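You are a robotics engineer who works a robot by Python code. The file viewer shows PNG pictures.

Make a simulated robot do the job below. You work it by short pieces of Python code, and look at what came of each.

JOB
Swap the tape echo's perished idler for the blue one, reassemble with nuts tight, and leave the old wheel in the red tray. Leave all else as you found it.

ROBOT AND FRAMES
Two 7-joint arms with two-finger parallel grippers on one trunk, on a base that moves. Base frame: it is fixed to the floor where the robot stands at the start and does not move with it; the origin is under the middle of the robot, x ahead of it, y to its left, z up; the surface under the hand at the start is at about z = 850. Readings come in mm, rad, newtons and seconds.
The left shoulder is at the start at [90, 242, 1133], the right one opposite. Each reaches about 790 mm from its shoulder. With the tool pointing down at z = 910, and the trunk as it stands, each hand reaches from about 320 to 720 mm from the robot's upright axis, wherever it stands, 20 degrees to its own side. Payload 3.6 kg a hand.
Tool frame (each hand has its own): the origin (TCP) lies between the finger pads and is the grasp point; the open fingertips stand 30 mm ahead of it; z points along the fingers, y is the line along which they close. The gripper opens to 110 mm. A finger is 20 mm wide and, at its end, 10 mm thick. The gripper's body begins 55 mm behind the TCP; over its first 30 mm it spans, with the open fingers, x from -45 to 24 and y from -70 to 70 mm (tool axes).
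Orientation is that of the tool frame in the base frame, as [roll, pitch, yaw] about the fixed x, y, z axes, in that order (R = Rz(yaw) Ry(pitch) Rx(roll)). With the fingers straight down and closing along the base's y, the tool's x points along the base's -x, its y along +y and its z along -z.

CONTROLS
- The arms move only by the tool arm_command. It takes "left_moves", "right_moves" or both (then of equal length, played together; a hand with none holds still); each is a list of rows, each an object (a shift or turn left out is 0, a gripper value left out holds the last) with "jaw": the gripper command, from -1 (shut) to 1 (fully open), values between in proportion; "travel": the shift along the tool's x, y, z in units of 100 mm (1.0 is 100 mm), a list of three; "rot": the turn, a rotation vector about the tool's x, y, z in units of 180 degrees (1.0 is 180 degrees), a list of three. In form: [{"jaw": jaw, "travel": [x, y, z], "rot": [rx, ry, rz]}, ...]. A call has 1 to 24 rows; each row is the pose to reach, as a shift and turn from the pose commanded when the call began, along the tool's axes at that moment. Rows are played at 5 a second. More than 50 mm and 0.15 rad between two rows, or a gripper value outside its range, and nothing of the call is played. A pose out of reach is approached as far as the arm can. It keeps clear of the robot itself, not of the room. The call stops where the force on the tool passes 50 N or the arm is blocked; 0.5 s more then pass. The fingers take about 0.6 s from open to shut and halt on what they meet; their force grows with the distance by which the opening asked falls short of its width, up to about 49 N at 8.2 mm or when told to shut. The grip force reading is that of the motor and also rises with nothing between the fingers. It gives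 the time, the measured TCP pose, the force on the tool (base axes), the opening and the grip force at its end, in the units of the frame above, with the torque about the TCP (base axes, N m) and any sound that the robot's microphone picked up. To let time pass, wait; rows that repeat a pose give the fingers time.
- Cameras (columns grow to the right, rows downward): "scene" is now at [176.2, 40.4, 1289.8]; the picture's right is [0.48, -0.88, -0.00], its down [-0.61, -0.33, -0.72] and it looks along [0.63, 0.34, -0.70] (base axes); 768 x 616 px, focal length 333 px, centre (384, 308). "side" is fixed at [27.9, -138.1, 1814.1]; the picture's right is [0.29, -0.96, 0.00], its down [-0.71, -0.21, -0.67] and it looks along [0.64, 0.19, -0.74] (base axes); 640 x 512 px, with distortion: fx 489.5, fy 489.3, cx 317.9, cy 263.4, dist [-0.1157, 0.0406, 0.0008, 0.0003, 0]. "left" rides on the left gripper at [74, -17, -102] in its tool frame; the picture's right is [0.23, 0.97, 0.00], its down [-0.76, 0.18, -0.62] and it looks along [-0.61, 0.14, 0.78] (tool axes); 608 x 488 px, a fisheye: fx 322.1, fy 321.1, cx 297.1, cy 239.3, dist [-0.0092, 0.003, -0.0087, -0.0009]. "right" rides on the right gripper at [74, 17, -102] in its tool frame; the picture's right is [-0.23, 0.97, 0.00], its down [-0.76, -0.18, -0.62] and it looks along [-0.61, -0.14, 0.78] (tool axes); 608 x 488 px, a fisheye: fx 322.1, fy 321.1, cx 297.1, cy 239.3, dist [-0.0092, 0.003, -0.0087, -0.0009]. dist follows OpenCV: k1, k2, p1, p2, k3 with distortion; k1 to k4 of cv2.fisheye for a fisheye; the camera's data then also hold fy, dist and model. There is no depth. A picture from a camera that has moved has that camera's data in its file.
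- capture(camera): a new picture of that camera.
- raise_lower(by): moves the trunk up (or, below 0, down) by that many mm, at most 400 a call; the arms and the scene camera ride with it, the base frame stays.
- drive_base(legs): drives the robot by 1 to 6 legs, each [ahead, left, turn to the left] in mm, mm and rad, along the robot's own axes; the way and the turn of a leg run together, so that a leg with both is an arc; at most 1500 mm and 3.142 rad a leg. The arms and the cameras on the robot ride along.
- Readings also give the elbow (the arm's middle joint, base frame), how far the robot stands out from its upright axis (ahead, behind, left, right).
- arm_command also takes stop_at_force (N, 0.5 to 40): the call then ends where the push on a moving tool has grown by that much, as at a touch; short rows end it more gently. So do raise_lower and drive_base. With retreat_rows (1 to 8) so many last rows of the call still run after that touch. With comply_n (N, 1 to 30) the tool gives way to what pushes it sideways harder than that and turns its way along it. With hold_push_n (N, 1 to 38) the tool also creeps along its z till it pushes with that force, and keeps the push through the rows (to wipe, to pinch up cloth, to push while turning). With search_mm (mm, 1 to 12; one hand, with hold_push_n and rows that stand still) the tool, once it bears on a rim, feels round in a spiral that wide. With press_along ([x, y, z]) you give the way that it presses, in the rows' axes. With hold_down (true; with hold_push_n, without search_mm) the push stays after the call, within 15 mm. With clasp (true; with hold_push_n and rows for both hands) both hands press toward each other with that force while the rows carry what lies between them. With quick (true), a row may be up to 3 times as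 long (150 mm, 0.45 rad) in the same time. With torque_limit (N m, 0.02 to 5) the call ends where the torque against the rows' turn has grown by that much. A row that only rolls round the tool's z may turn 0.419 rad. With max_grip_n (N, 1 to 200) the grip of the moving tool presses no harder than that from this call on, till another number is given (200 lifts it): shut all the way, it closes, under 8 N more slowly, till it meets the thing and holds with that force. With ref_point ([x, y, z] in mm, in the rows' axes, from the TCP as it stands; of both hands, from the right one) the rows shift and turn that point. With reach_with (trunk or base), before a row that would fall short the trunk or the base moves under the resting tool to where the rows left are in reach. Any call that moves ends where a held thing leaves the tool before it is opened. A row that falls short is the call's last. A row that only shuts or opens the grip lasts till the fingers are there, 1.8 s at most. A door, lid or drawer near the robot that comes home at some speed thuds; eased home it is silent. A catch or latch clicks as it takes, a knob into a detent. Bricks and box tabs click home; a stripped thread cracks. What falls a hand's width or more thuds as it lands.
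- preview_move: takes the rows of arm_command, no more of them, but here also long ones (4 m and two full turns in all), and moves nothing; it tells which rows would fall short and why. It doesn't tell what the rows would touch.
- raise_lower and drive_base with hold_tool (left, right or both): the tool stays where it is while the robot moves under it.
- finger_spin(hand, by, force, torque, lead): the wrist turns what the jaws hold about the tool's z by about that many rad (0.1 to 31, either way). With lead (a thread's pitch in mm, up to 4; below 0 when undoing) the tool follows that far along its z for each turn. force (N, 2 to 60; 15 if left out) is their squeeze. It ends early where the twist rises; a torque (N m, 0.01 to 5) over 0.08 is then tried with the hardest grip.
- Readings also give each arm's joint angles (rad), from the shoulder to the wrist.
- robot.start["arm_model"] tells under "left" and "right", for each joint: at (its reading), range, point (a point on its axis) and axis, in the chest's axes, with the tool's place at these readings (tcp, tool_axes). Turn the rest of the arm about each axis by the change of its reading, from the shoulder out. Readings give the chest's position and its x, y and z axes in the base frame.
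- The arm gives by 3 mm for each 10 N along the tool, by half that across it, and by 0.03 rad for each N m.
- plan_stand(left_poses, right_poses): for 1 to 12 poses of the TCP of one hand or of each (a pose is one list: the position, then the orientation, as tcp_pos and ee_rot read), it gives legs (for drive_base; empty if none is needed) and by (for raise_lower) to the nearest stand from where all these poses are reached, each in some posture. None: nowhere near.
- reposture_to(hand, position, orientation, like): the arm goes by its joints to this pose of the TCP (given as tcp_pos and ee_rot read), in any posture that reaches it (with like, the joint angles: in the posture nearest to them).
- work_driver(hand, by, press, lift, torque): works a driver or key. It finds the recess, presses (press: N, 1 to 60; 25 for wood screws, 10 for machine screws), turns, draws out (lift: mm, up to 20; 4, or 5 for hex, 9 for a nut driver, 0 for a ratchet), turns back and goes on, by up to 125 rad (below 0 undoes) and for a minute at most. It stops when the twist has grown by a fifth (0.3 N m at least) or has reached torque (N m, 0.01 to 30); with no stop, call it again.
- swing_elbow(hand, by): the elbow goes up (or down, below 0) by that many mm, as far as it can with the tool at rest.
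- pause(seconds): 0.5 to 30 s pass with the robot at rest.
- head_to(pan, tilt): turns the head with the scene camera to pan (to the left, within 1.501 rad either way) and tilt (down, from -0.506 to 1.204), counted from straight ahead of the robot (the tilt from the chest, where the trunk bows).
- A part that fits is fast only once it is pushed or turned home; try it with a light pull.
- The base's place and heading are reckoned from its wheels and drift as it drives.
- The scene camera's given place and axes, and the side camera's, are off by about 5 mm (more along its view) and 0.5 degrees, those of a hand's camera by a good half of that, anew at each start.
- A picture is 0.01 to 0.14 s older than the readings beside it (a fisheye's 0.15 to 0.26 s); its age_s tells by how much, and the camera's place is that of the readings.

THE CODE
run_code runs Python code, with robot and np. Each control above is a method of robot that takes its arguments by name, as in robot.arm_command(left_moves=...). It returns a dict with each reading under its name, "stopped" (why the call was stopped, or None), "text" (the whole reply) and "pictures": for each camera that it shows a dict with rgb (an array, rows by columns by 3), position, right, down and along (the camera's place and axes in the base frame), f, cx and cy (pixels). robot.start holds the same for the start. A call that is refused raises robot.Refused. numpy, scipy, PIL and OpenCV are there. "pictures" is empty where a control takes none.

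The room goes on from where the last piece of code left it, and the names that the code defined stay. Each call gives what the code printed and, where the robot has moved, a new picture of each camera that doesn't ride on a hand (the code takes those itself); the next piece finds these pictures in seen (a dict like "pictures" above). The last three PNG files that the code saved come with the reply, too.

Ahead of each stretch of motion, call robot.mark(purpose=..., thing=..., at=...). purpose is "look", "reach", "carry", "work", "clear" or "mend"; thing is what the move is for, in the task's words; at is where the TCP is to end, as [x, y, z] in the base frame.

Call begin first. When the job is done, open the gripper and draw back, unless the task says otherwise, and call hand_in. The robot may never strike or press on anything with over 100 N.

Request:
begin()

```text
The code runs in /workdir/runs/start0.
t: 0.0
left_tcp_pos: [398.3, 411.5, 1080.5]
left_ee_rot: [3.142, 0.001, -3.139]
left_ft_force: [-0.1, -1.2, 0.8]
left_torque: [-0.01, -0.02, 0.0]
left_opening: 109.8
left_grip_force: 0.1
left_joint angles: [1.876, 1.395, -1.218, 1.983, 2.861, -2.615, 1.712]
left_elbow: [166.8, 543.6, 1150.3]
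right_tcp_pos: [526.6, -383.9, 1100.1]
right_ee_rot: [3.141, -0.001, -3.141]
right_ft_force: [0.2, -0.1, 0.8]
right_torque: [0.0, 0.01, 0.02]
right_opening: 109.8
right_grip_force: 0.0
right_joint angles: [2.122, 0.997, -1.578, 1.464, -2.314, 2.4, 2.724]
right_elbow: [270.5, -486.5, 1196.6]
trunk travel left (down, up): [-249.0, 514.0]
robot x, y, heading: [0.2, 1.0, 0.002]
stands out: [581.0, 273.0, 611.0, 551.0]
chest position: [72.4, -0.2, 1136.3]
chest axes: [[0.9804, 0.0, -0.197], [0.0, 1.0, 0.0], [0.197, 0.0, 0.9804]]
head pan, tilt: [0.497, 0.771]
at 0 s; pictures: scene, side
```

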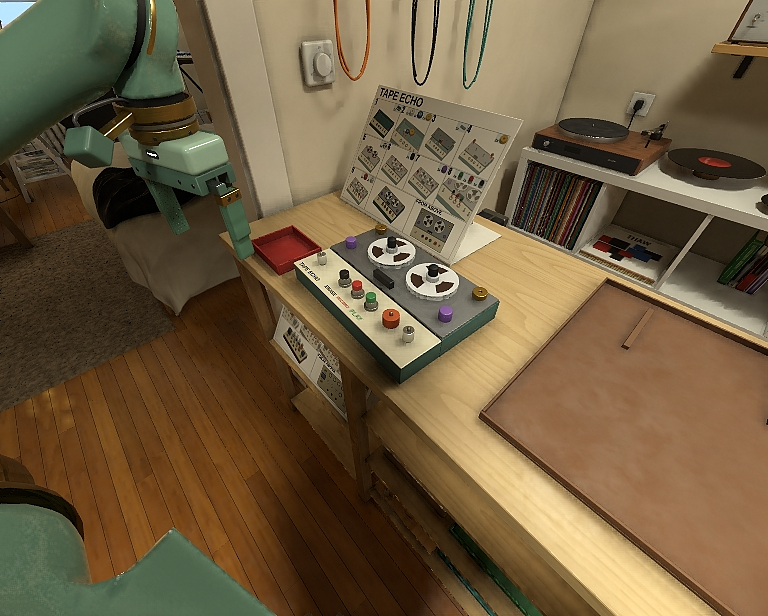

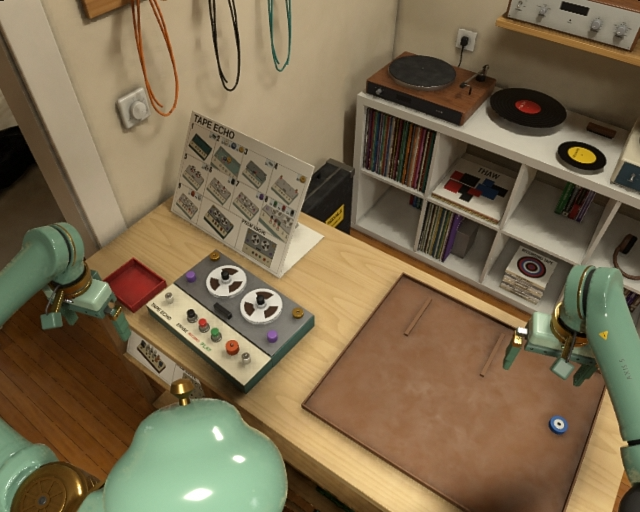

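```python
import cv2, os
from PIL import Image
print(robot.start.keys())
print(os.getcwd())
def save(name, rgb, crop=None, s=1):
    im = rgb if crop is None else rgb[crop[1]:crop[3], crop[0]:crop[2]]
    if s!=1: im = cv2.resize(im,None,fx=s,fy=s,interpolation=cv2.INTER_CUBIC)
    Image.fromarray(im).save(name)
P=robot.start['pictures']
for k,v in P.items(): print(k,{a:b for a,b in v.items() if a!='rgb'})
save('a.png',P['scene']['rgb'],(330,75,530,275),5)
L=robot.capture(camera='left'); R=robot.capture(camera='right')
print(L['text'])
save('l.png',L['pictures']['left']['rgb'],s=2); save('r.png',R['pictures']['right']['rgb'],s=2)
print(robot.start['arm_model'])
```

```text
dict_keys(['stopped', 'text', 't', 'left_tcp_pos', 'left_ee_rot', 'left_ft_force', 'left_torque', 'left_opening', 'left_grip_force', 'left_joint angles', 'left_elbow', 'right_tcp_pos', 'right_ee_rot', 'right_ft_force', 'right_torque', 'right_opening', 'right_grip_force', 'right_joint angles', 'right_elbow', 'trunk travel left (down, up)', 'robot x, y, heading', 'stands out', 'chest position', 'chest axes', 'head pan, tilt', 'pictures', 'arm_model'])
/workdir/runs/start0
scene {'position': array([ 176.2,   40.4, 1289.8]), 'right': array([ 4.774e-01, -8.787e-01, -2.000e-04]), 'down': array([-0.6127, -0.3327, -0.7168]), 'along': array([ 0.6298,  0.3424, -0.6973]), 'f': 333.4, 'cx': 384.0, 'cy': 308.0, 'age_s': 0.044}
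right {'position': array([ 455.2, -366.3, 1203.5]), 'right': array([ 2.273e-01,  9.738e-01, -4.000e-04]), 'down': array([ 0.7613, -0.1775,  0.6236]), 'along': array([ 0.6073, -0.1421, -0.7817]), 'f': 322.1, 'cx': 297.1, 'cy': 239.3, 'fy': 321.1, 'dist': array([-0.0092,  0.003 , -0.0087, -0.0009]), 'model': 'fisheye', 'age_s': 0.198}
left {'position': array([ 324.5,  393.4, 1184.5]), 'right': array([-2.287e-01,  9.735e-01,  6.000e-04]), 'down': array([0.7618, 0.1786, 0.6227]), 'along': array([ 0.606 ,  0.1428, -0.7825]), 'f': 322.1, 'cx': 297.1, 'cy': 239.3, 'fy': 321.1, 'dist': array([-0.0092,  0.003 , -0.0087, -0.0009]), 'model': 'fisheye', 'age_s': 0.227}
side {'position': array([  27.9, -138.1, 1814.1]), 'right': array([ 0.2882, -0.9576,  0.    ]), 'down': array([-0.7128, -0.2146, -0.6677]), 'along': array([ 0.6394,  0.1925, -0.7444]), 'f': 489.5, 'cx': 317.9, 'cy': 263.4, 'fy': 489.3, 'dist': array([-0.1157,  0.0406,  0.0008,  0.0003,  0.    ]), 'model': 'radial', 'age_s': 0.073}
taken
{'left': {'at': [1.87571, 1.39504, -1.21824, 1.98339, 2.8599, -2.61398, 1.71287], 'range': [[-1.15192, 2.96706], [-0.40143, 2.56563], [-2.56563, 2.56563], [0.03491, 2.51327], [-2.86234, 2.86234], [-2.86234, 2.86234], [-3.00197, 3.00197]], 'point': [[19.3, 173.7, 0.2], [19.3, 241.7, 0.2], [35.0, 333.8, 5.1], [94.1, 544.1, 34.3], [167.1, 518.2, 92.1], [293.4, 411.5, 196.9], [304.3, 411.5, 143.0]], 'axis': [[0.0, -1.0, 0.0], [-0.3008, 0.0, 0.9537], [-0.1668, -0.9846, -0.0526], [0.6065, -0.0604, -0.7928], [-0.6453, 0.5452, -0.5352], [-0.939, 0.1216, 0.3216], [-0.1969, -0.0002, 0.9804]], 'slides': [False, False, False, False, False, False, False], 'tcp': [330.9, 411.5, 10.7], 'tool_axes': [[-0.9804, -0.001, -0.1969], [-0.001, 1.0, 0.0], [0.1969, 0.0002, -0.9804]]}, 'right': {'at': [2.12162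, 0.99728, -1.57725, 1.46485, -2.31466, 2.39913, 2.72533], 'range': [[-1.15192, 2.96706], [-0.40143, 2.56563], [-2.56563, 2.56563], [0.03491, 2.51327], [-2.86234, 2.86234], [-2.86234, 2.86234], [-3.00197, 3.00197]], 'point': [[19.3, -173.7, 0.2], [19.3, -241.7, 0.2], [62.6, -320.4, 26.8], [184.5, -488.0, 101.5], [266.1, -472.5, 151.0], [415.7, -384.2, 241.5], [426.5, -384.2, 187.6]], 'axis': [[0.0, -1.0, 0.0], [0.5238, 0.0, -0.8518], [0.4623, -0.84, 0.2842], [-0.5192, 0.0035, 0.8547], [0.7637, 0.4507, 0.4621], [0.442, 0.7922, -0.4208], [0.197, 0.0007, -0.9804]], 'slides': [False, False, False, False, False, False, False], 'tcp': [453.1, -384.1, 55.2], 'tool_axes': [[-0.9804, 0.0003, -0.197], [0.0002, 1.0, 0.0008], [0.197, 0.0007, -0.9804]]}}
at 0 s; pictures: a.png, l.png, r.png
```

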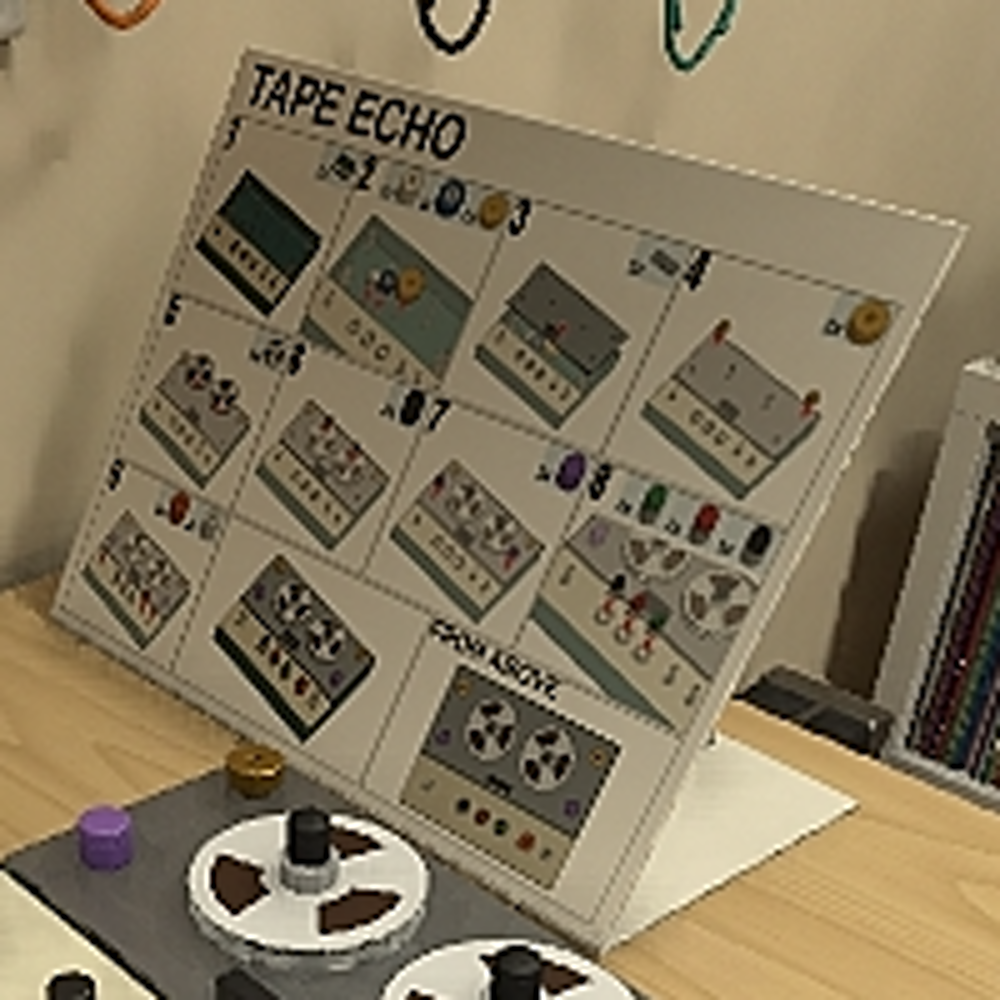

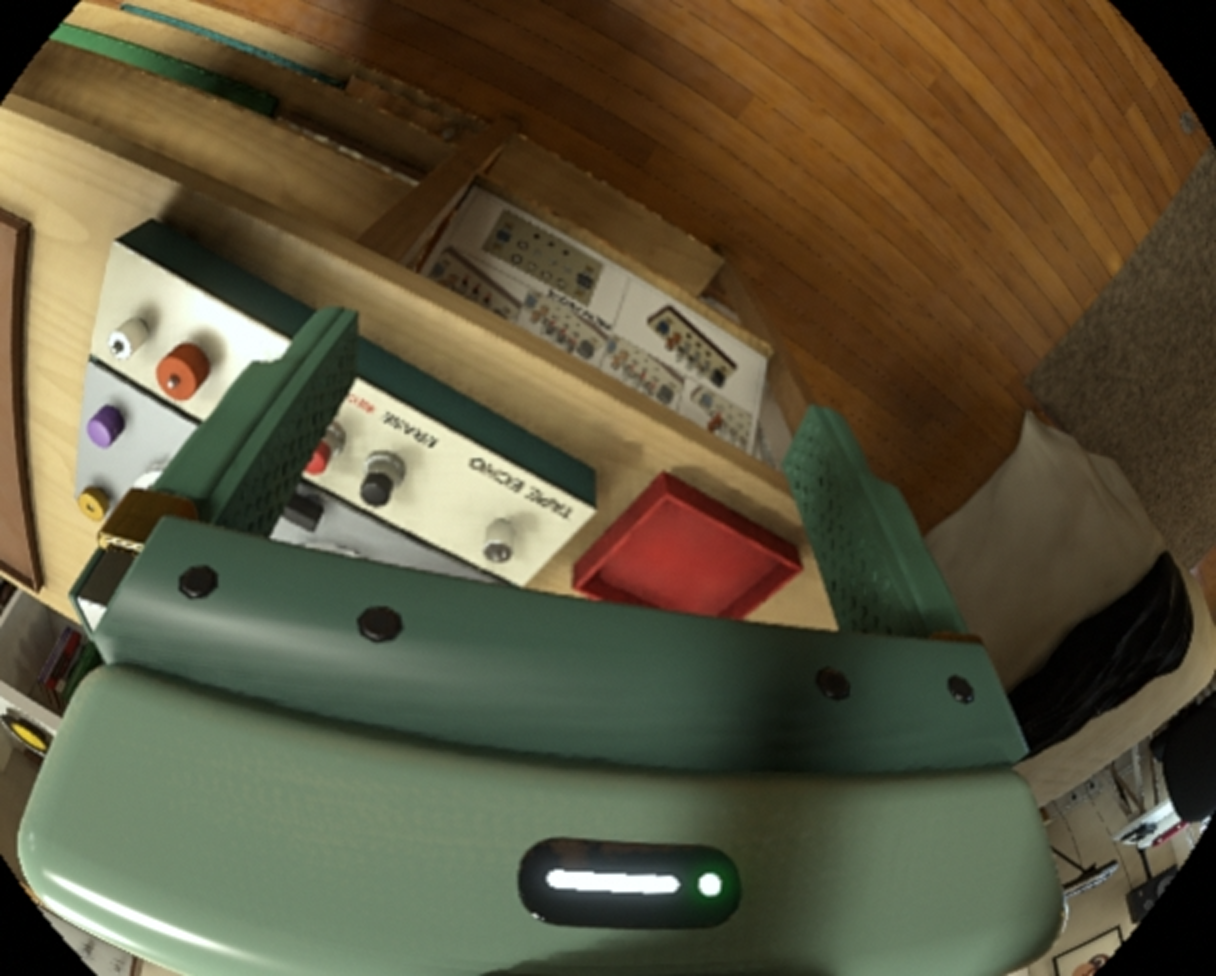

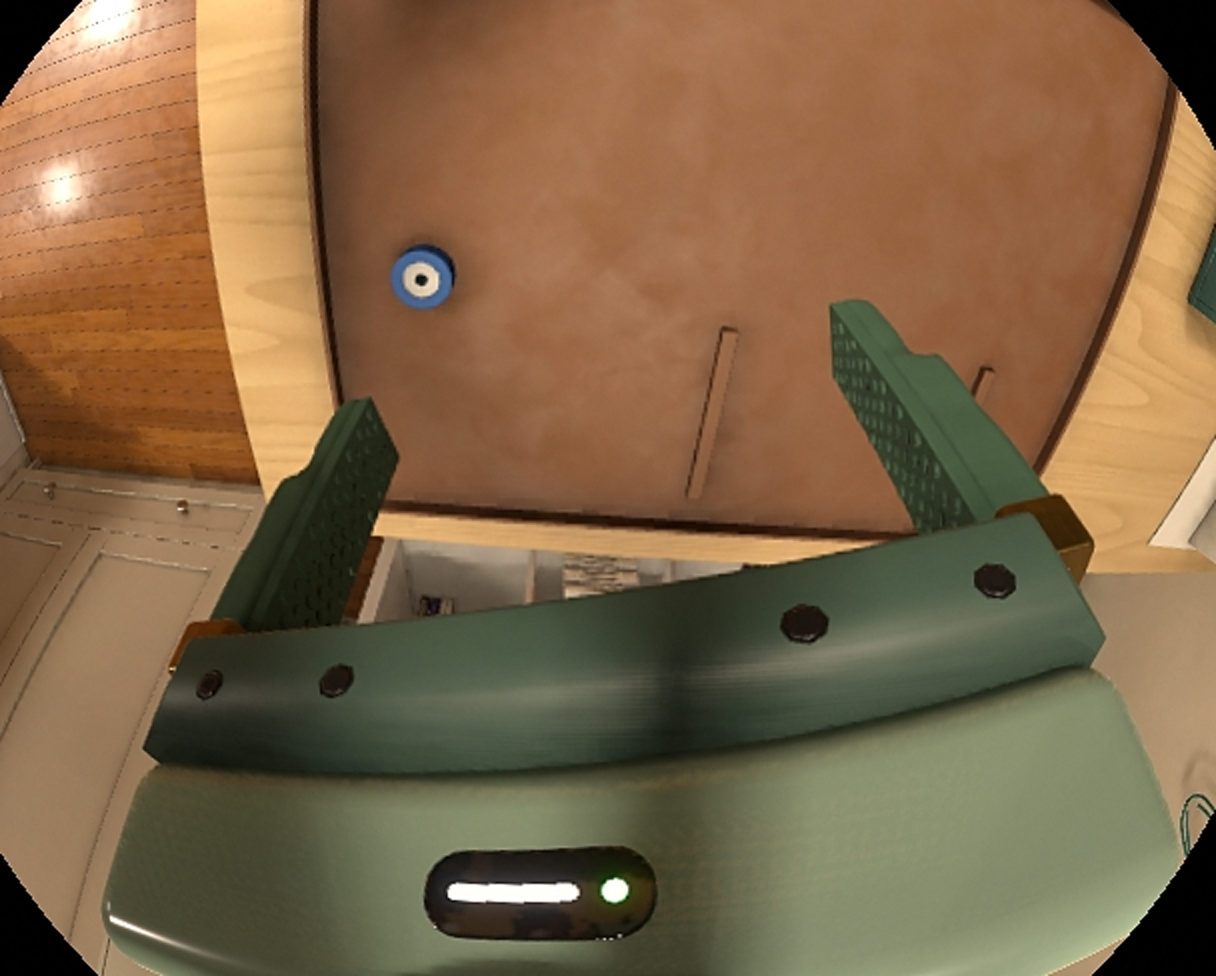

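```python
from scipy.spatial.transform import Rotation as Rot
from scipy.optimize import least_squares
np.set_printoptions(precision=2,suppress=True,linewidth=150)
def camR(c): return np.array([c['right'],c['down'],c['along']],float)
def proj(c,X):
    X=np.atleast_2d(np.array(X,float)); q=(X-np.array(c['position']))@camR(c).T
    f=c['f']; fy=c.get('fy',f); m=c.get('model')
    if m=='fisheye':
        r=np.hypot(q[:,0],q[:,1]); th=np.arctan2(r,q[:,2]); k=c['dist']
        td=th*(1+k[0]*th**2+k[1]*th**4+k[2]*th**6+k[3]*th**8); s=td/np.maximum(r,1e-9)
        x=q[:,0]*s;y=q[:,1]*s
    else:
        x=q[:,0]/q[:,2];y=q[:,1]/q[:,2]
        if m=='radial':
            k1,k2,p1,p2,k3=c['dist']; r2=x*x+y*y; d=1+k1*r2+k2*r2*r2+k3*r2**3
            x,y=x*d+2*p1*x*y+p2*(r2+2*x*x), y*d+p1*(r2+2*y*y)+2*p2*x*y
    return np.c_[x*f+c['cx'],y*fy+c['cy']]
def ray(c,uv):
    uv=np.atleast_2d(np.array(uv,float)); f=c['f']; fy=c.get('fy',f); m=c.get('model')
    x=(uv[:,0]-c['cx'])/f; y=(uv[:,1]-c['cy'])/fy
    if m=='fisheye':
        td=np.hypot(x,y); th=td.copy(); k=c['dist']
        for i in range(20): th=td/(1+k[0]*th**2+k[1]*th**4+k[2]*th**6+k[3]*th**8)
        s=np.sin(th)/np.maximum(td,1e-9); q=np.c_[x*s,y*s,np.cos(th)]
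    else:
        if m=='radial':
            K=np.array([[f,0,c['cx']],[0,fy,c['cy']],[0,0,1]]); p=cv2.undistortPoints(uv.reshape(-1,1,2),K,np.array(c['dist'])).reshape(-1,2); x,y=p[:,0],p[:,1]
        q=np.c_[x,y,np.ones(len(x))]
    d=q@camR(c); return d/np.linalg.norm(d,axis=1)[:,None]
def onz(c,uv,z):
    d=ray(c,uv); p=np.array(c['position']); r= p+d*((z-p[2])/d[:,2])[:,None]
    return r[0] if np.ndim(uv)==1 else r
def tri(obs):
    A=np.zeros((3,3));b=np.zeros(3)
    for c,uv in obs:
        d=ray(c,uv)[0];M=np.eye(3)-np.outer(d,d);A+=M;b+=M@np.array(c['position'])
    X=np.linalg.solve(A,b); return X,[proj(c,X)[0]-np.array(uv) for c,uv in obs]
def cap(cam,n=1):
    cs=[robot.capture(camera=cam)['pictures'][cam] for i in range(n)]
    c=dict(cs[-1]); c['rgb']=np.mean([x['rgb'].astype(np.float32) for x in cs],0).round().astype(np.uint8); return c
def zoom(name,c,box,s,grid=10):
    x0,y0,x1,y1=[int(v) for v in box]
    M=np.array([[s,0,(-x0+0.5)*s-0.5],[0,s,(-y0+0.5)*s-0.5]],float)
    im=cv2.warpAffine(c['rgb'],M,((x1-x0)*s,(y1-y0)*s),flags=cv2.INTER_CUBIC)
    if grid:
        for x in range((x0//grid+1)*grid,x1,grid):
            X=int((x-x0+0.5)*s); cv2.line(im,(X,0),(X,6),(255,255,0),1); cv2.putText(im,str(x),(X-12,18),0,0.35,(255,255,0),1)
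        for y in range((y0//grid+1)*grid,y1,grid):
            Y=int((y-y0+0.5)*s); cv2.line(im,(0,Y),(6,Y),(255,255,0),1); cv2.putText(im,str(y),(8,Y+4),0,0.35,(255,255,0),1)
    if name: Image.fromarray(im).save(name)
    return im
S0=cap('scene',6); D0=cap('side',6); L0=cap('left',4); R0=cap('right',4)
zoom('a.png',S0,(280,210,510,390),5)
zoom('b.png',D0,(135,240,325,400),6)
src=np.float32([[379.5,84.5],[523,120],[450.5,265],[340,197]]); dst=np.float32([[0,0],[1200,0],[1200,1000],[0,1000]])
H=cv2.getPerspectiveTransform(src,dst); im=cv2.warpPerspective(S0['rgb'],H,(1200,1000),flags=cv2.INTER_LANCZOS4)
Image.fromarray(np.clip(im*1.4,0,255).astype(np.uint8)).save('c.png')
```

```text
at 0 s; pictures: a.png, b.png, c.png
```

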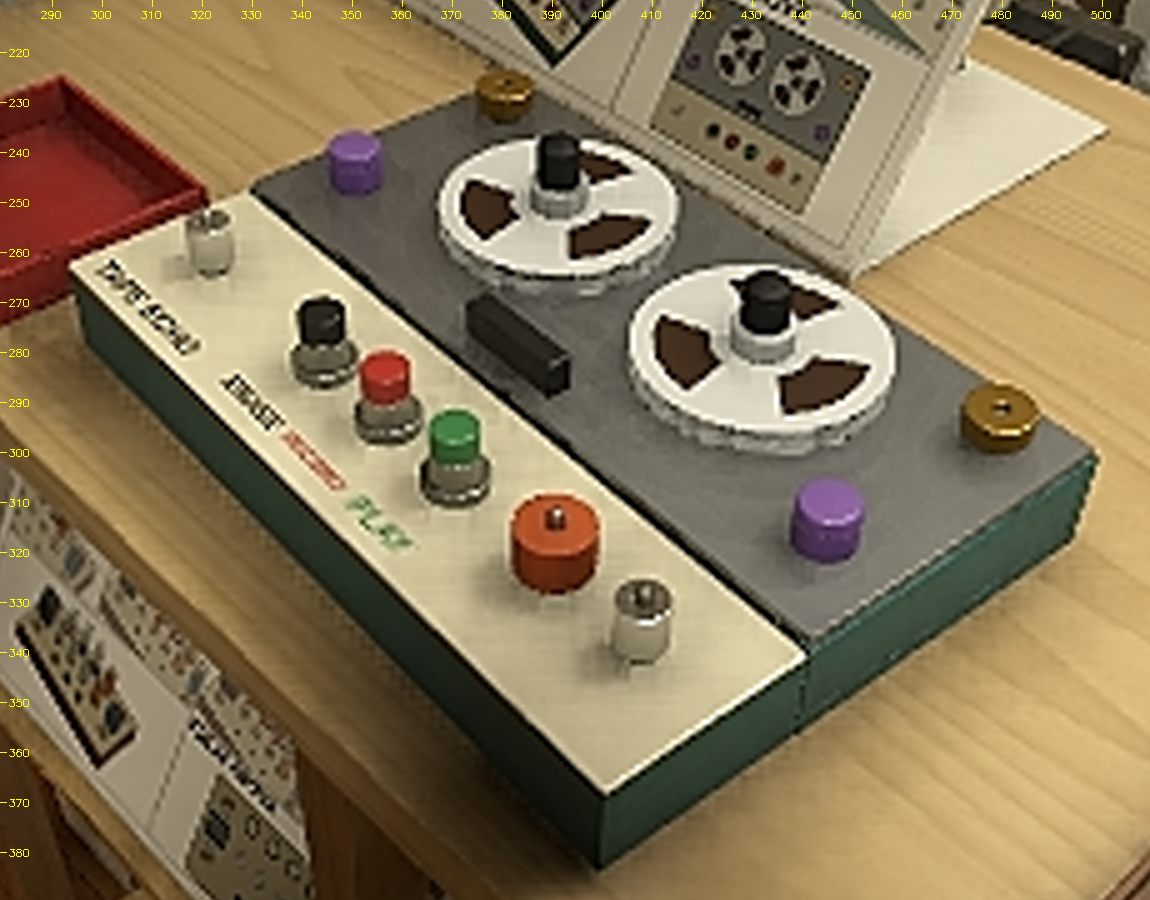

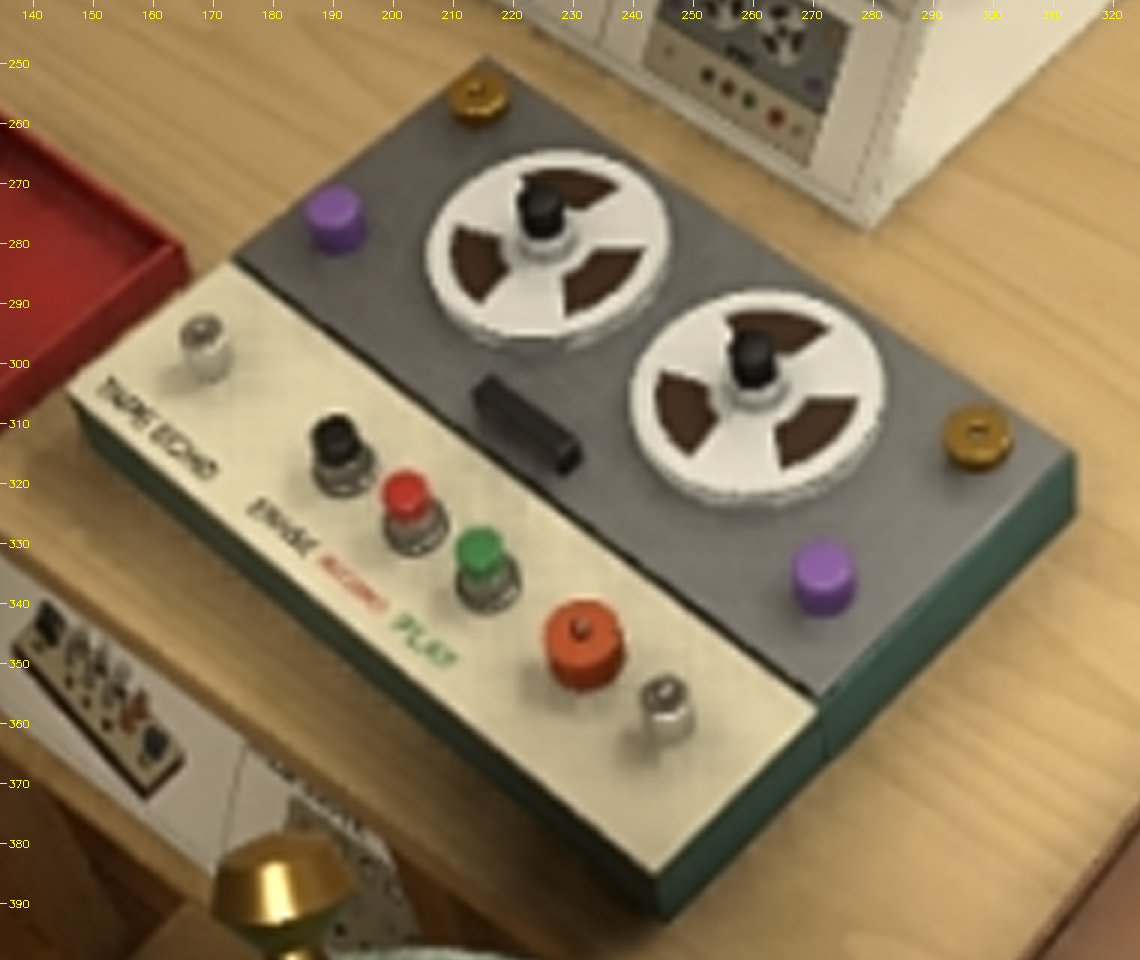

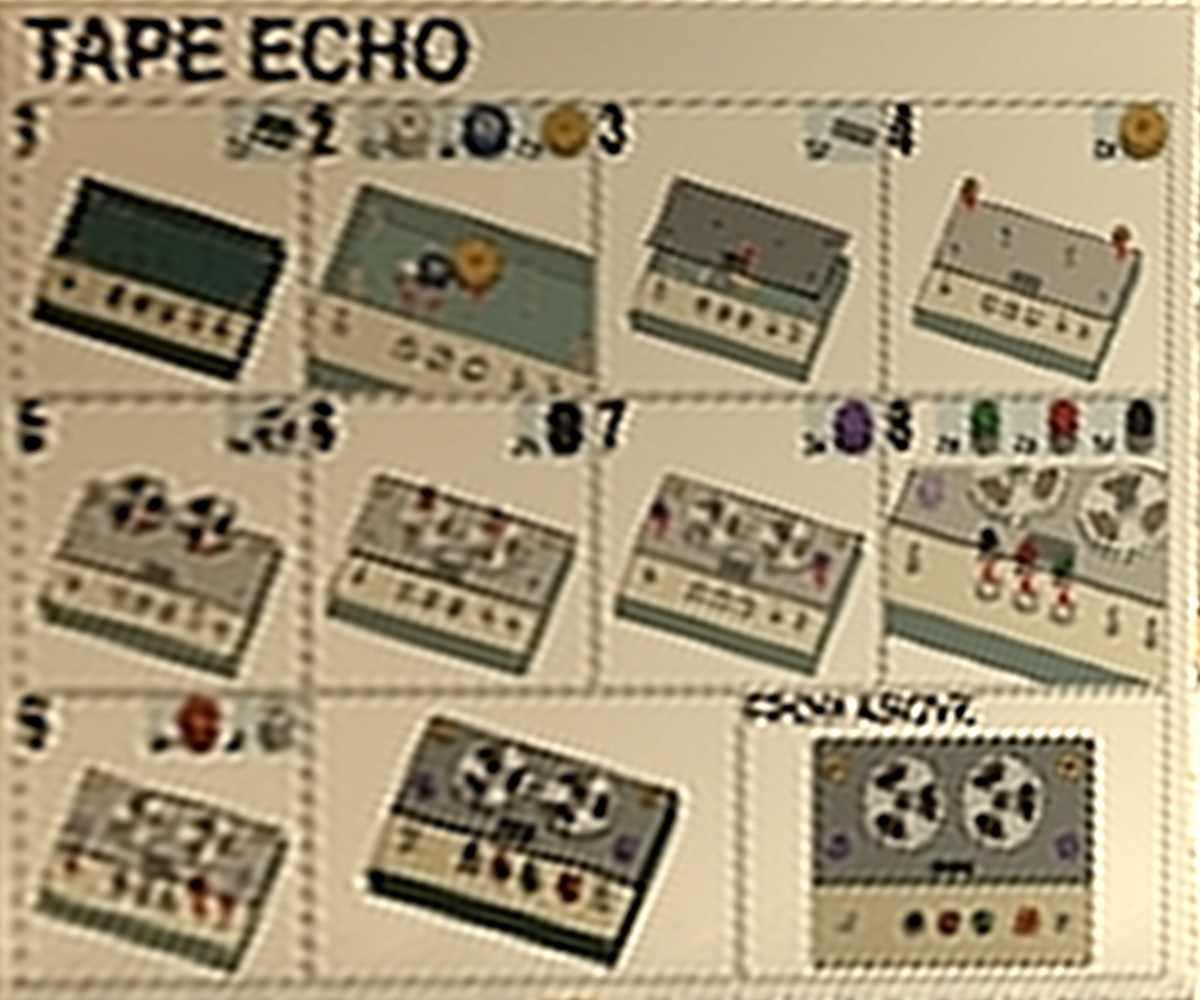

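```python
def a2(p): return (280+(p[0]+.5)/5-.5,210+(p[1]+.5)/5-.5)
def b2(p): return (135+(p[0]+.5)/6-.5,240+(p[1]+.5)/6-.5)
pts={'FRtop':((606,794),(655,875),(118,241)),'FLtop':((70,266),(66,390),(595,509)),'seamR':((808,652),(818,708),(90,358)),'seamL':((247,193),(230,260),(526,585)),
'BRtop':((1098,455),(1074,453),None),'FRbot':((600,870),(665,922),(153,220)),
'purpR':((829,498),(825,563),(101,430)),'purpL':((355,146),(333,205),None),'nutR':((1002,406),(979,429),(90,505)),'nutL':((506,84),(478,92),None),
'capR':((768,286),(752,349),None),'capL':((559,143),(540,205),None),'orange':((556,513),(580,627),(173,382)),'guideR':((644,592),(663,688),(118,349)),'guideL':((209,217),(201,326),(498,553)),
'green':((455,424),(479,545),None),'red':((385,365),(405,489),None),'black':((322,309),(335,433),(376,491))}
W={}
for k,(a,b,l) in pts.items():
    ob=[(S0,a2(a)),(D0,b2(b))]
    X,e=tri(ob); W[k]=X
    s=f'{k} {X} {np.array(e).ravel()}'
    if l: X2,e2=tri(ob+[(L0,(l[0]/2-.25,l[1]/2-.25))]); s+=f'  | {X2} {np.array(e2).ravel()}'
    print(s)
print(tri([(D0,(558,424)),(R0,(421/2,280/2))]))
for n,u in dict(matFL=(303,405),matBL=(403,274),rib1a=(407,335),rib1b=(430,298),rib2a=(483,376),rib2b=(501,335)).items(): print(n,onz(D0,u,855))
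for n,u in dict(matFL=(480,415),matBL=(608,279),rib1a=(625,347),rib1b=(652,308),edge1=(222,236),edge2=(400,410),edge3=(600,600)).items(): print(n,onz(S0,u,855))
for n,u in dict(t1=(252,241),t2=(292,225),t3=(321,247),t4=(278,267)).items(): print(n,onz(S0,u,870))
for s,d in [((379.5,84.5),(192,111)),((523,120),(314,166)),((450.5,265),(279,277)),((340,197),(170,211))]: print(tri([(S0,s),(D0,d)]))
zoom('a.png',D0,(160,100,330,290),6)
zoom('b.png',D0,(290,260,640,512),3,20)
```

```text
FRtop [475.93 170.26 832.24] [ 0.75  0.65 -0.67 -0.41]  | [444.58 152.25 891.24] [ 3.76 -2.66 -1.7   1.34  1.34 -1.79]
FLtop [582.07 469.73 875.34] [ 1.99 -0.32 -1.65  0.61]  | [568.38 453.2  895.02] [ 2.27 -2.35 -0.7   1.65  1.75 -1.36]
seamR [551.73 131.63 848.69] [ 0.29  0.31 -0.29 -0.22]  | [521.84 119.84 895.21] [ 3.89 -3.38 -1.56  1.42  1.71 -2.52]
seamL [669.78 443.4  866.87] [ 1.93  0.03 -1.73  0.3 ]  | [649.73 424.56 890.91] [ 2.52 -2.37 -0.98  1.8   1.74 -1.11]
BRtop [683.25  69.68 862.56] [-0.17 -0.13  0.09  0.08]
FRbot [485.7  176.43 771.09] [ 0.06  0.08 -0.1  -0.09]  | [444.22 152.57 854.25] [ 3.64 -3.38 -1.49  1.78  1.4  -1.91]
purpR [597.06 144.28 877.34] [ 0.79  0.63 -0.71 -0.41]  | [566.38 132.83 915.26] [ 3.68 -2.03 -1.91  2.38  1.43  0.86]
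purpL [694.9  401.51 889.46] [ 1.59  0.19 -1.45  0.09]
nutR [672.42 106.11 879.34] [ 0.19  0.2  -0.21 -0.15]  | [640.9   97.64 913.44] [ 3.56 -2.52 -1.51  2.54  1.71  0.51]
nutL [773.98 370.66 887.54] [ 1.15  0.29 -1.11 -0.09]
capR [665.44 198.36 905.5 ] [ 0.97  0.54 -0.88 -0.33]
capL [700.9  304.76 916.31] [ 1.54  0.46 -1.4  -0.17]
orange [537.97 220.72 885.24] [ 1.56  0.66 -1.32 -0.32]  | [512.93 205.24 921.71] [ 3.35 -2.49 -1.64  1.74  1.38 -0.97]
guideR [529.97 184.2  872.28] [ 0.83  0.53 -0.73 -0.32]  | [497.98 167.19 920.45] [ 3.59 -3.18 -1.63  2.21  1.53 -0.92]
guideL [616.92 421.56 893.76] [ 1.96 -0.04 -1.68  0.36]  | [596.41 401.58 918.75] [ 2.48 -2.53 -0.8   2.28  2.04 -0.35]
green [556.71 270.55 890.51] [ 1.95  0.48 -1.63 -0.11]
red [568.79 306.82 895.01] [ 2.08  0.31 -1.75  0.05]
black [582.18 342.76 898.78] [ 2.12  0.16 -1.78  0.18]  | [563.95 327.49 921.62] [ 2.68 -1.89 -1.36  2.03  1.37  0.32]
(array([ 552.94, -490.53,  874.44]), [array([-1.72, -0.21]), array([-2.82,  1.02])])
matFL [459.15  24.52 855.  ]
matBL [ 879.95 -111.81  855.  ]
rib1a [ 696.32 -154.5   855.  ]
rib1b [ 821.36 -190.72  855.  ]
rib2a [ 636.29 -336.87  855.  ]
rib2b [ 758.83 -370.04  855.  ]
matFL [443.73  32.25 855.  ]
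matBL [ 863.46 -109.55  855.  ]
rib1a [ 678.85 -144.19  855.  ]
rib1b [ 808.05 -186.48  855.  ]
edge1 [601.17 714.73 855.  ]
edge2 [396.9  134.53 855.  ]
edge3 [ 308.25 -129.64  855.  ]
t1 [604.15 615.   870.  ]
t2 [702.65 580.69 870.  ]
t3 [659.46 462.57 870.  ]
t4 [557.59 497.14 870.  ]
(array([1090.98,  550.76, 1098.01]), [array([0.09, 0.08]), array([-0.15, -0.02])])
(array([ 941.06,  146.81, 1098.78]), [array([0.06, 0.09]), array([-0.11, -0.04])])
(array([811.56, 206.65, 811.91]), [array([-0.13, -0.05]), array([0.07, 0.02])])
(array([945.68, 606.63, 832.26]), [array([0.52, 0.08]), array([-0.57,  0.03])])
at 0 s; pictures: a.png, b.png
```

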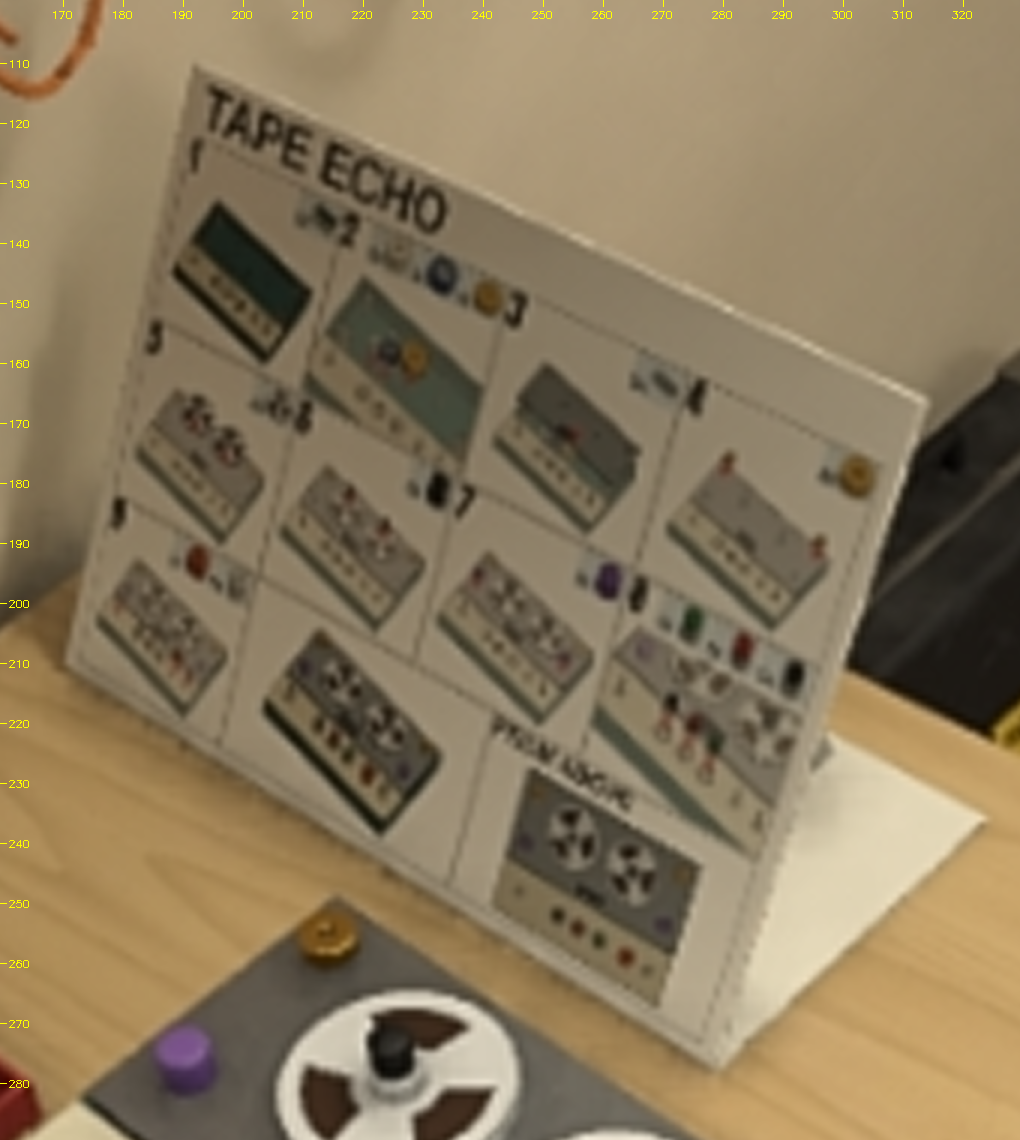

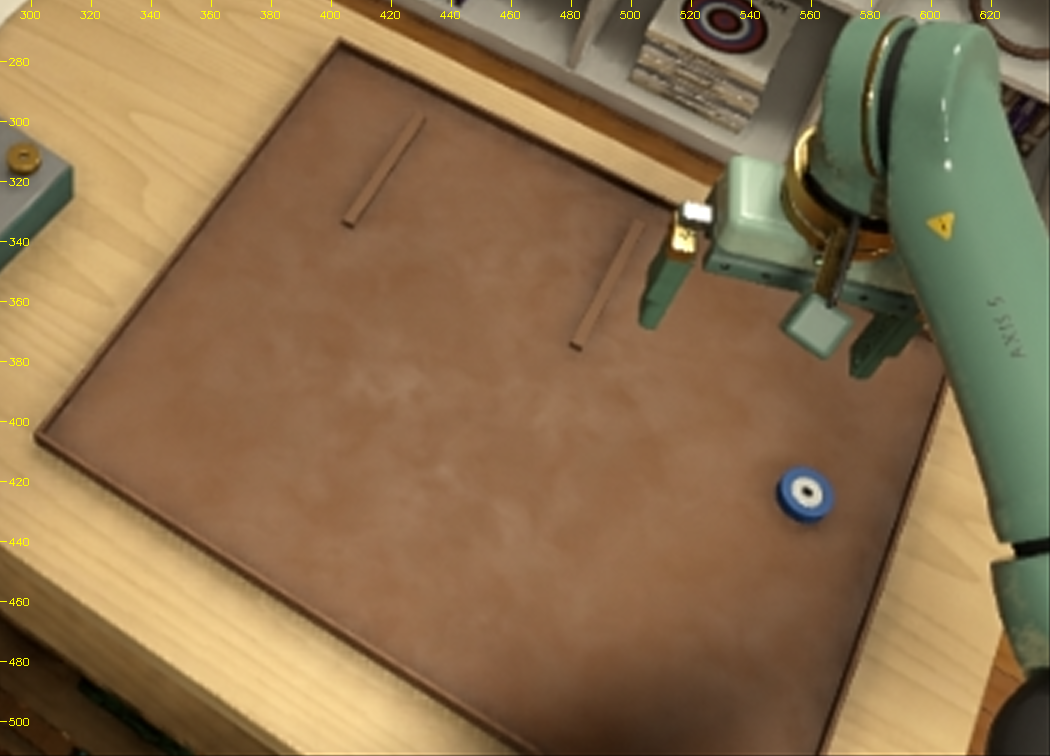

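```python
ST=dict(robot.start)
def pose(h,r=None):
    r=r or ST; return np.array(r[h+'_tcp_pos'],float), Rot.from_euler('xyz',r[h+'_ee_rot'])
def down(yaw):  # yaw 0: camera on the robot's side, fingers close along y
    return Rot.from_euler('xyz',[np.pi,0,np.pi+yaw])
def row(p0,R0_,p,R,jaw=None):
    d={'travel':[float(x) for x in R0_.inv().apply(np.array(p)-p0)/100],'rot':[float(x) for x in (R0_.inv()*R).as_rotvec()/np.pi]}
    if jaw is not None: d['jaw']=float(jaw)
    return d
p0,R0_=pose('left')
for x in [650,680,710,750,800]:
    r=robot.preview_move(left_moves=[row(p0,R0_,[x,242,925],down(0))]); print(x,r['text'])
def pl(p,yaw): return list(map(float,p))+list(map(float,down(yaw).as_euler('xyz')))
y=np.radians(-22)
print(robot.plan_stand(left_poses=[pl([748,355,925],y),pl([630,540,900],y),pl([500,-50,890],y)],right_poses=[pl([553,-490,885],y)]))
print(robot.plan_stand(left_poses=[pl([748,355,925],y),pl([630,540,900],y),pl([500,-50,890],y),pl([600,-50,890],y)]))
print(robot.plan_stand(right_poses=[pl([748,355,925],y),pl([630,540,900],y),pl([500,-50,890],y),pl([600,-50,890],y)]))
for u in [(300,520),(200,520),(100,500),(350,610)]: print(u,onz(S0,u,0))
for u in [(290,205),(255,222),(222,236),(340,192)]: print(u,onz(S0,u,850))
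```

```text
650 every row is in reach
680 every row is in reach
710 left hand would fall short: row 1 (row 1: the arm is stretched; short by 20.0 mm and 0.0 rad; the last pose is in reach with the trunk moved by -50.0 mm; with reach_with the robot looks for a place from which the rows are in reach)
750 left hand would fall short: row 1 (row 1: the arm is stretched; short by 68.0 mm and 0.0 rad; the last pose is in reach with the trunk moved by -200.0 mm; with reach_with the robot looks for a place from which the rows are in reach)
800 left hand would fall short: row 1 (row 1: the arm is stretched; short by 125.0 mm and 0.0 rad; no clear posture reaches the last pose from here; it does with the base 200.0 mm ahead and 0.0 to the left; with reach_with the robot looks for a place from which the rows are in reach)
{'stopped': None, 'text': 'legs: [[75.0, 75.0, 0.0], [0.0, 0.0, -0.262]]\nby: -200.0', 'legs': [[75.0, 75.0, 0.0], [0.0, 0.0, -0.262]], 'by': -200.0, 'pictures': {}}
{'stopped': None, 'text': 'legs: [[75.0, 75.0, 0.0], [0.0, 0.0, -0.262]]\nby: -200.0', 'legs': [[75.0, 75.0, 0.0], [0.0, 0.0, -0.262]], 'by': -200.0, 'pictures': {}}
{'stopped': None, 'text': 'legs: [[225.0, 450.0, 0.0]]\nby: 0.0', 'legs': [[225.0, 450.0, 0.0]], 'by': 0.0, 'pictures': {}}
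(300, 520) [310.34 434.41   0.  ]
(200, 520) [150.17 729.26   0.  ]
(100, 500) [  25.47 1085.45    0.  ]
(350, 610) [201.22 165.54   0.  ]
(290, 205) [808.9 680.9 850. ]
(255, 222) [693.95 699.86 850.  ]
(222, 236) [606.06 722.48 850.  ]
(340, 192) [942.11 604.17 850.  ]
at 0 s; pictures: scene, side
```

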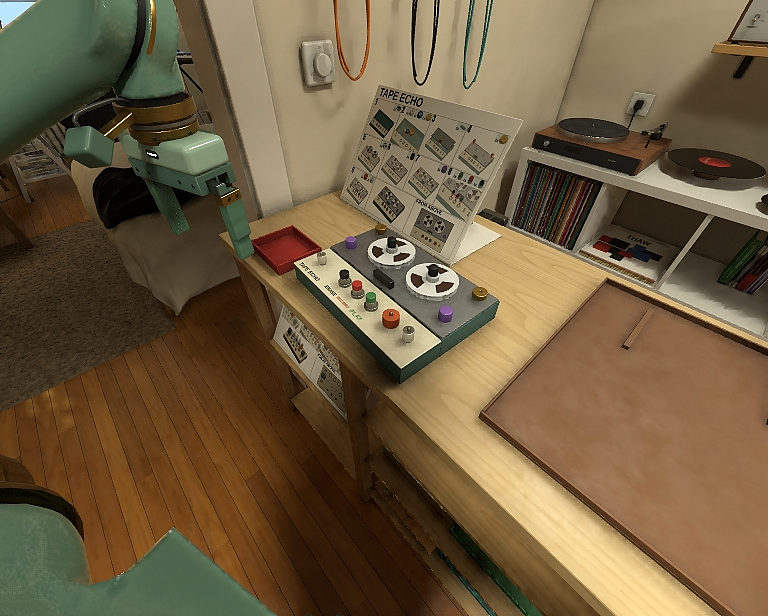

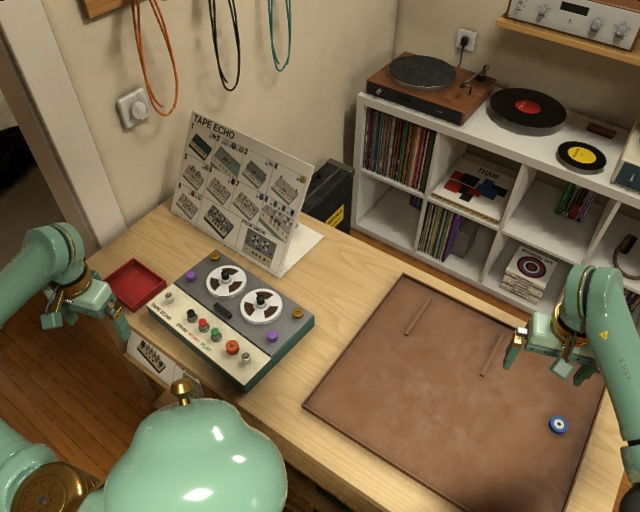

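```python
TH=np.radians(-19.4)
U=np.array([np.cos(TH),np.sin(TH),0]);V=np.array([-np.sin(TH),np.cos(TH),0]);Z=np.array([0,0,1.])
def uv(u,v,z=0): return u*U+v*V+z*Z
def touv(p): p=np.array(p); return np.array([p@U,p@V,p[2]])
for u in [700,760,820,900,1000]:
    r=robot.plan_stand(right_poses=[pl(uv(u,0,900),TH)]); print(u,r['text'].replace('\n',' '), touv([*r['legs'][0][:2],0]) if r.get('legs') else None)
AM=robot.start['arm_model']
def fk(h,q):
    m=AM[h]; Rm=np.eye(3); t=np.zeros(3); pts=[]
    for i in range(7):
        a=np.array(m['axis'][i]); a=a/np.linalg.norm(a); p=np.array(m['point'][i])
        pts.append(Rm@p+t)
        Ri=Rot.from_rotvec(a*(q[i]-m['at'][i])).as_matrix()
        t=Rm@(p-Ri@p)+t; Rm=Rm@Ri
    return Rm@np.array(m['tcp'])+t, Rm@np.array(m['tool_axes']).T, pts
def chest(r=None):
    r=r or ST; return np.array(r['chest position']),np.array(r['chest axes']).T
cp,cR=chest()
for h in ['left','right']:
    p,Rm,pts=fk(h,AM[h]['at']); print(cp+cR@p, (cR@Rm).round(2), [ (cp+cR@x).round() for x in pts])
zoom('a.png',S0,(150,380,600,616),3,20)
```

```text
700 legs: [[75.0, 0.0, 0.0]] by: -100.0 [70.74 24.91  0.  ]
760 legs: [[75.0, 0.0, 0.0], [0.0, 0.0, 0.262]] by: -100.0 [70.74 24.91  0.  ]
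820 legs: [[75.0, 0.0, 0.0], [0.0, 0.0, 0.524]] by: -100.0 [70.74 24.91  0.  ]
900 legs: [[75.0, -75.0, 0.0], [0.0, 0.0, 0.524]] by: -100.0 [ 95.65 -45.83   0.  ]
1000 legs: [[1125.0, -375.0, 0.0]] by: 0.0 [1185.69   19.97    0.  ]
[ 398.92  411.3  1081.6 ] [[-1. -0. -0.]
 [-0.  1.  0.]
 [ 0.  0. -1.]] [array([  91.,  174., 1133.]), array([  91.,  242., 1133.]), array([ 108.,  334., 1134.]), array([ 171.,  544., 1151.]), array([ 254.,  518., 1194.]), array([ 399.,  411., 1272.]), array([ 399.,  411., 1217.])]
[ 527.49 -384.3  1101.16] [[-1.  0.  0.]
 [ 0.  1.  0.]
 [ 0.  0. -1.]] [array([  91., -174., 1133.]), array([  91., -242., 1133.]), array([ 139., -321., 1150.]), array([ 273., -488., 1199.]), array([ 363., -473., 1232.]), array([ 528., -384., 1291.]), array([ 527., -384., 1236.])]
at 0 s; pictures: scene, side, a.png
```

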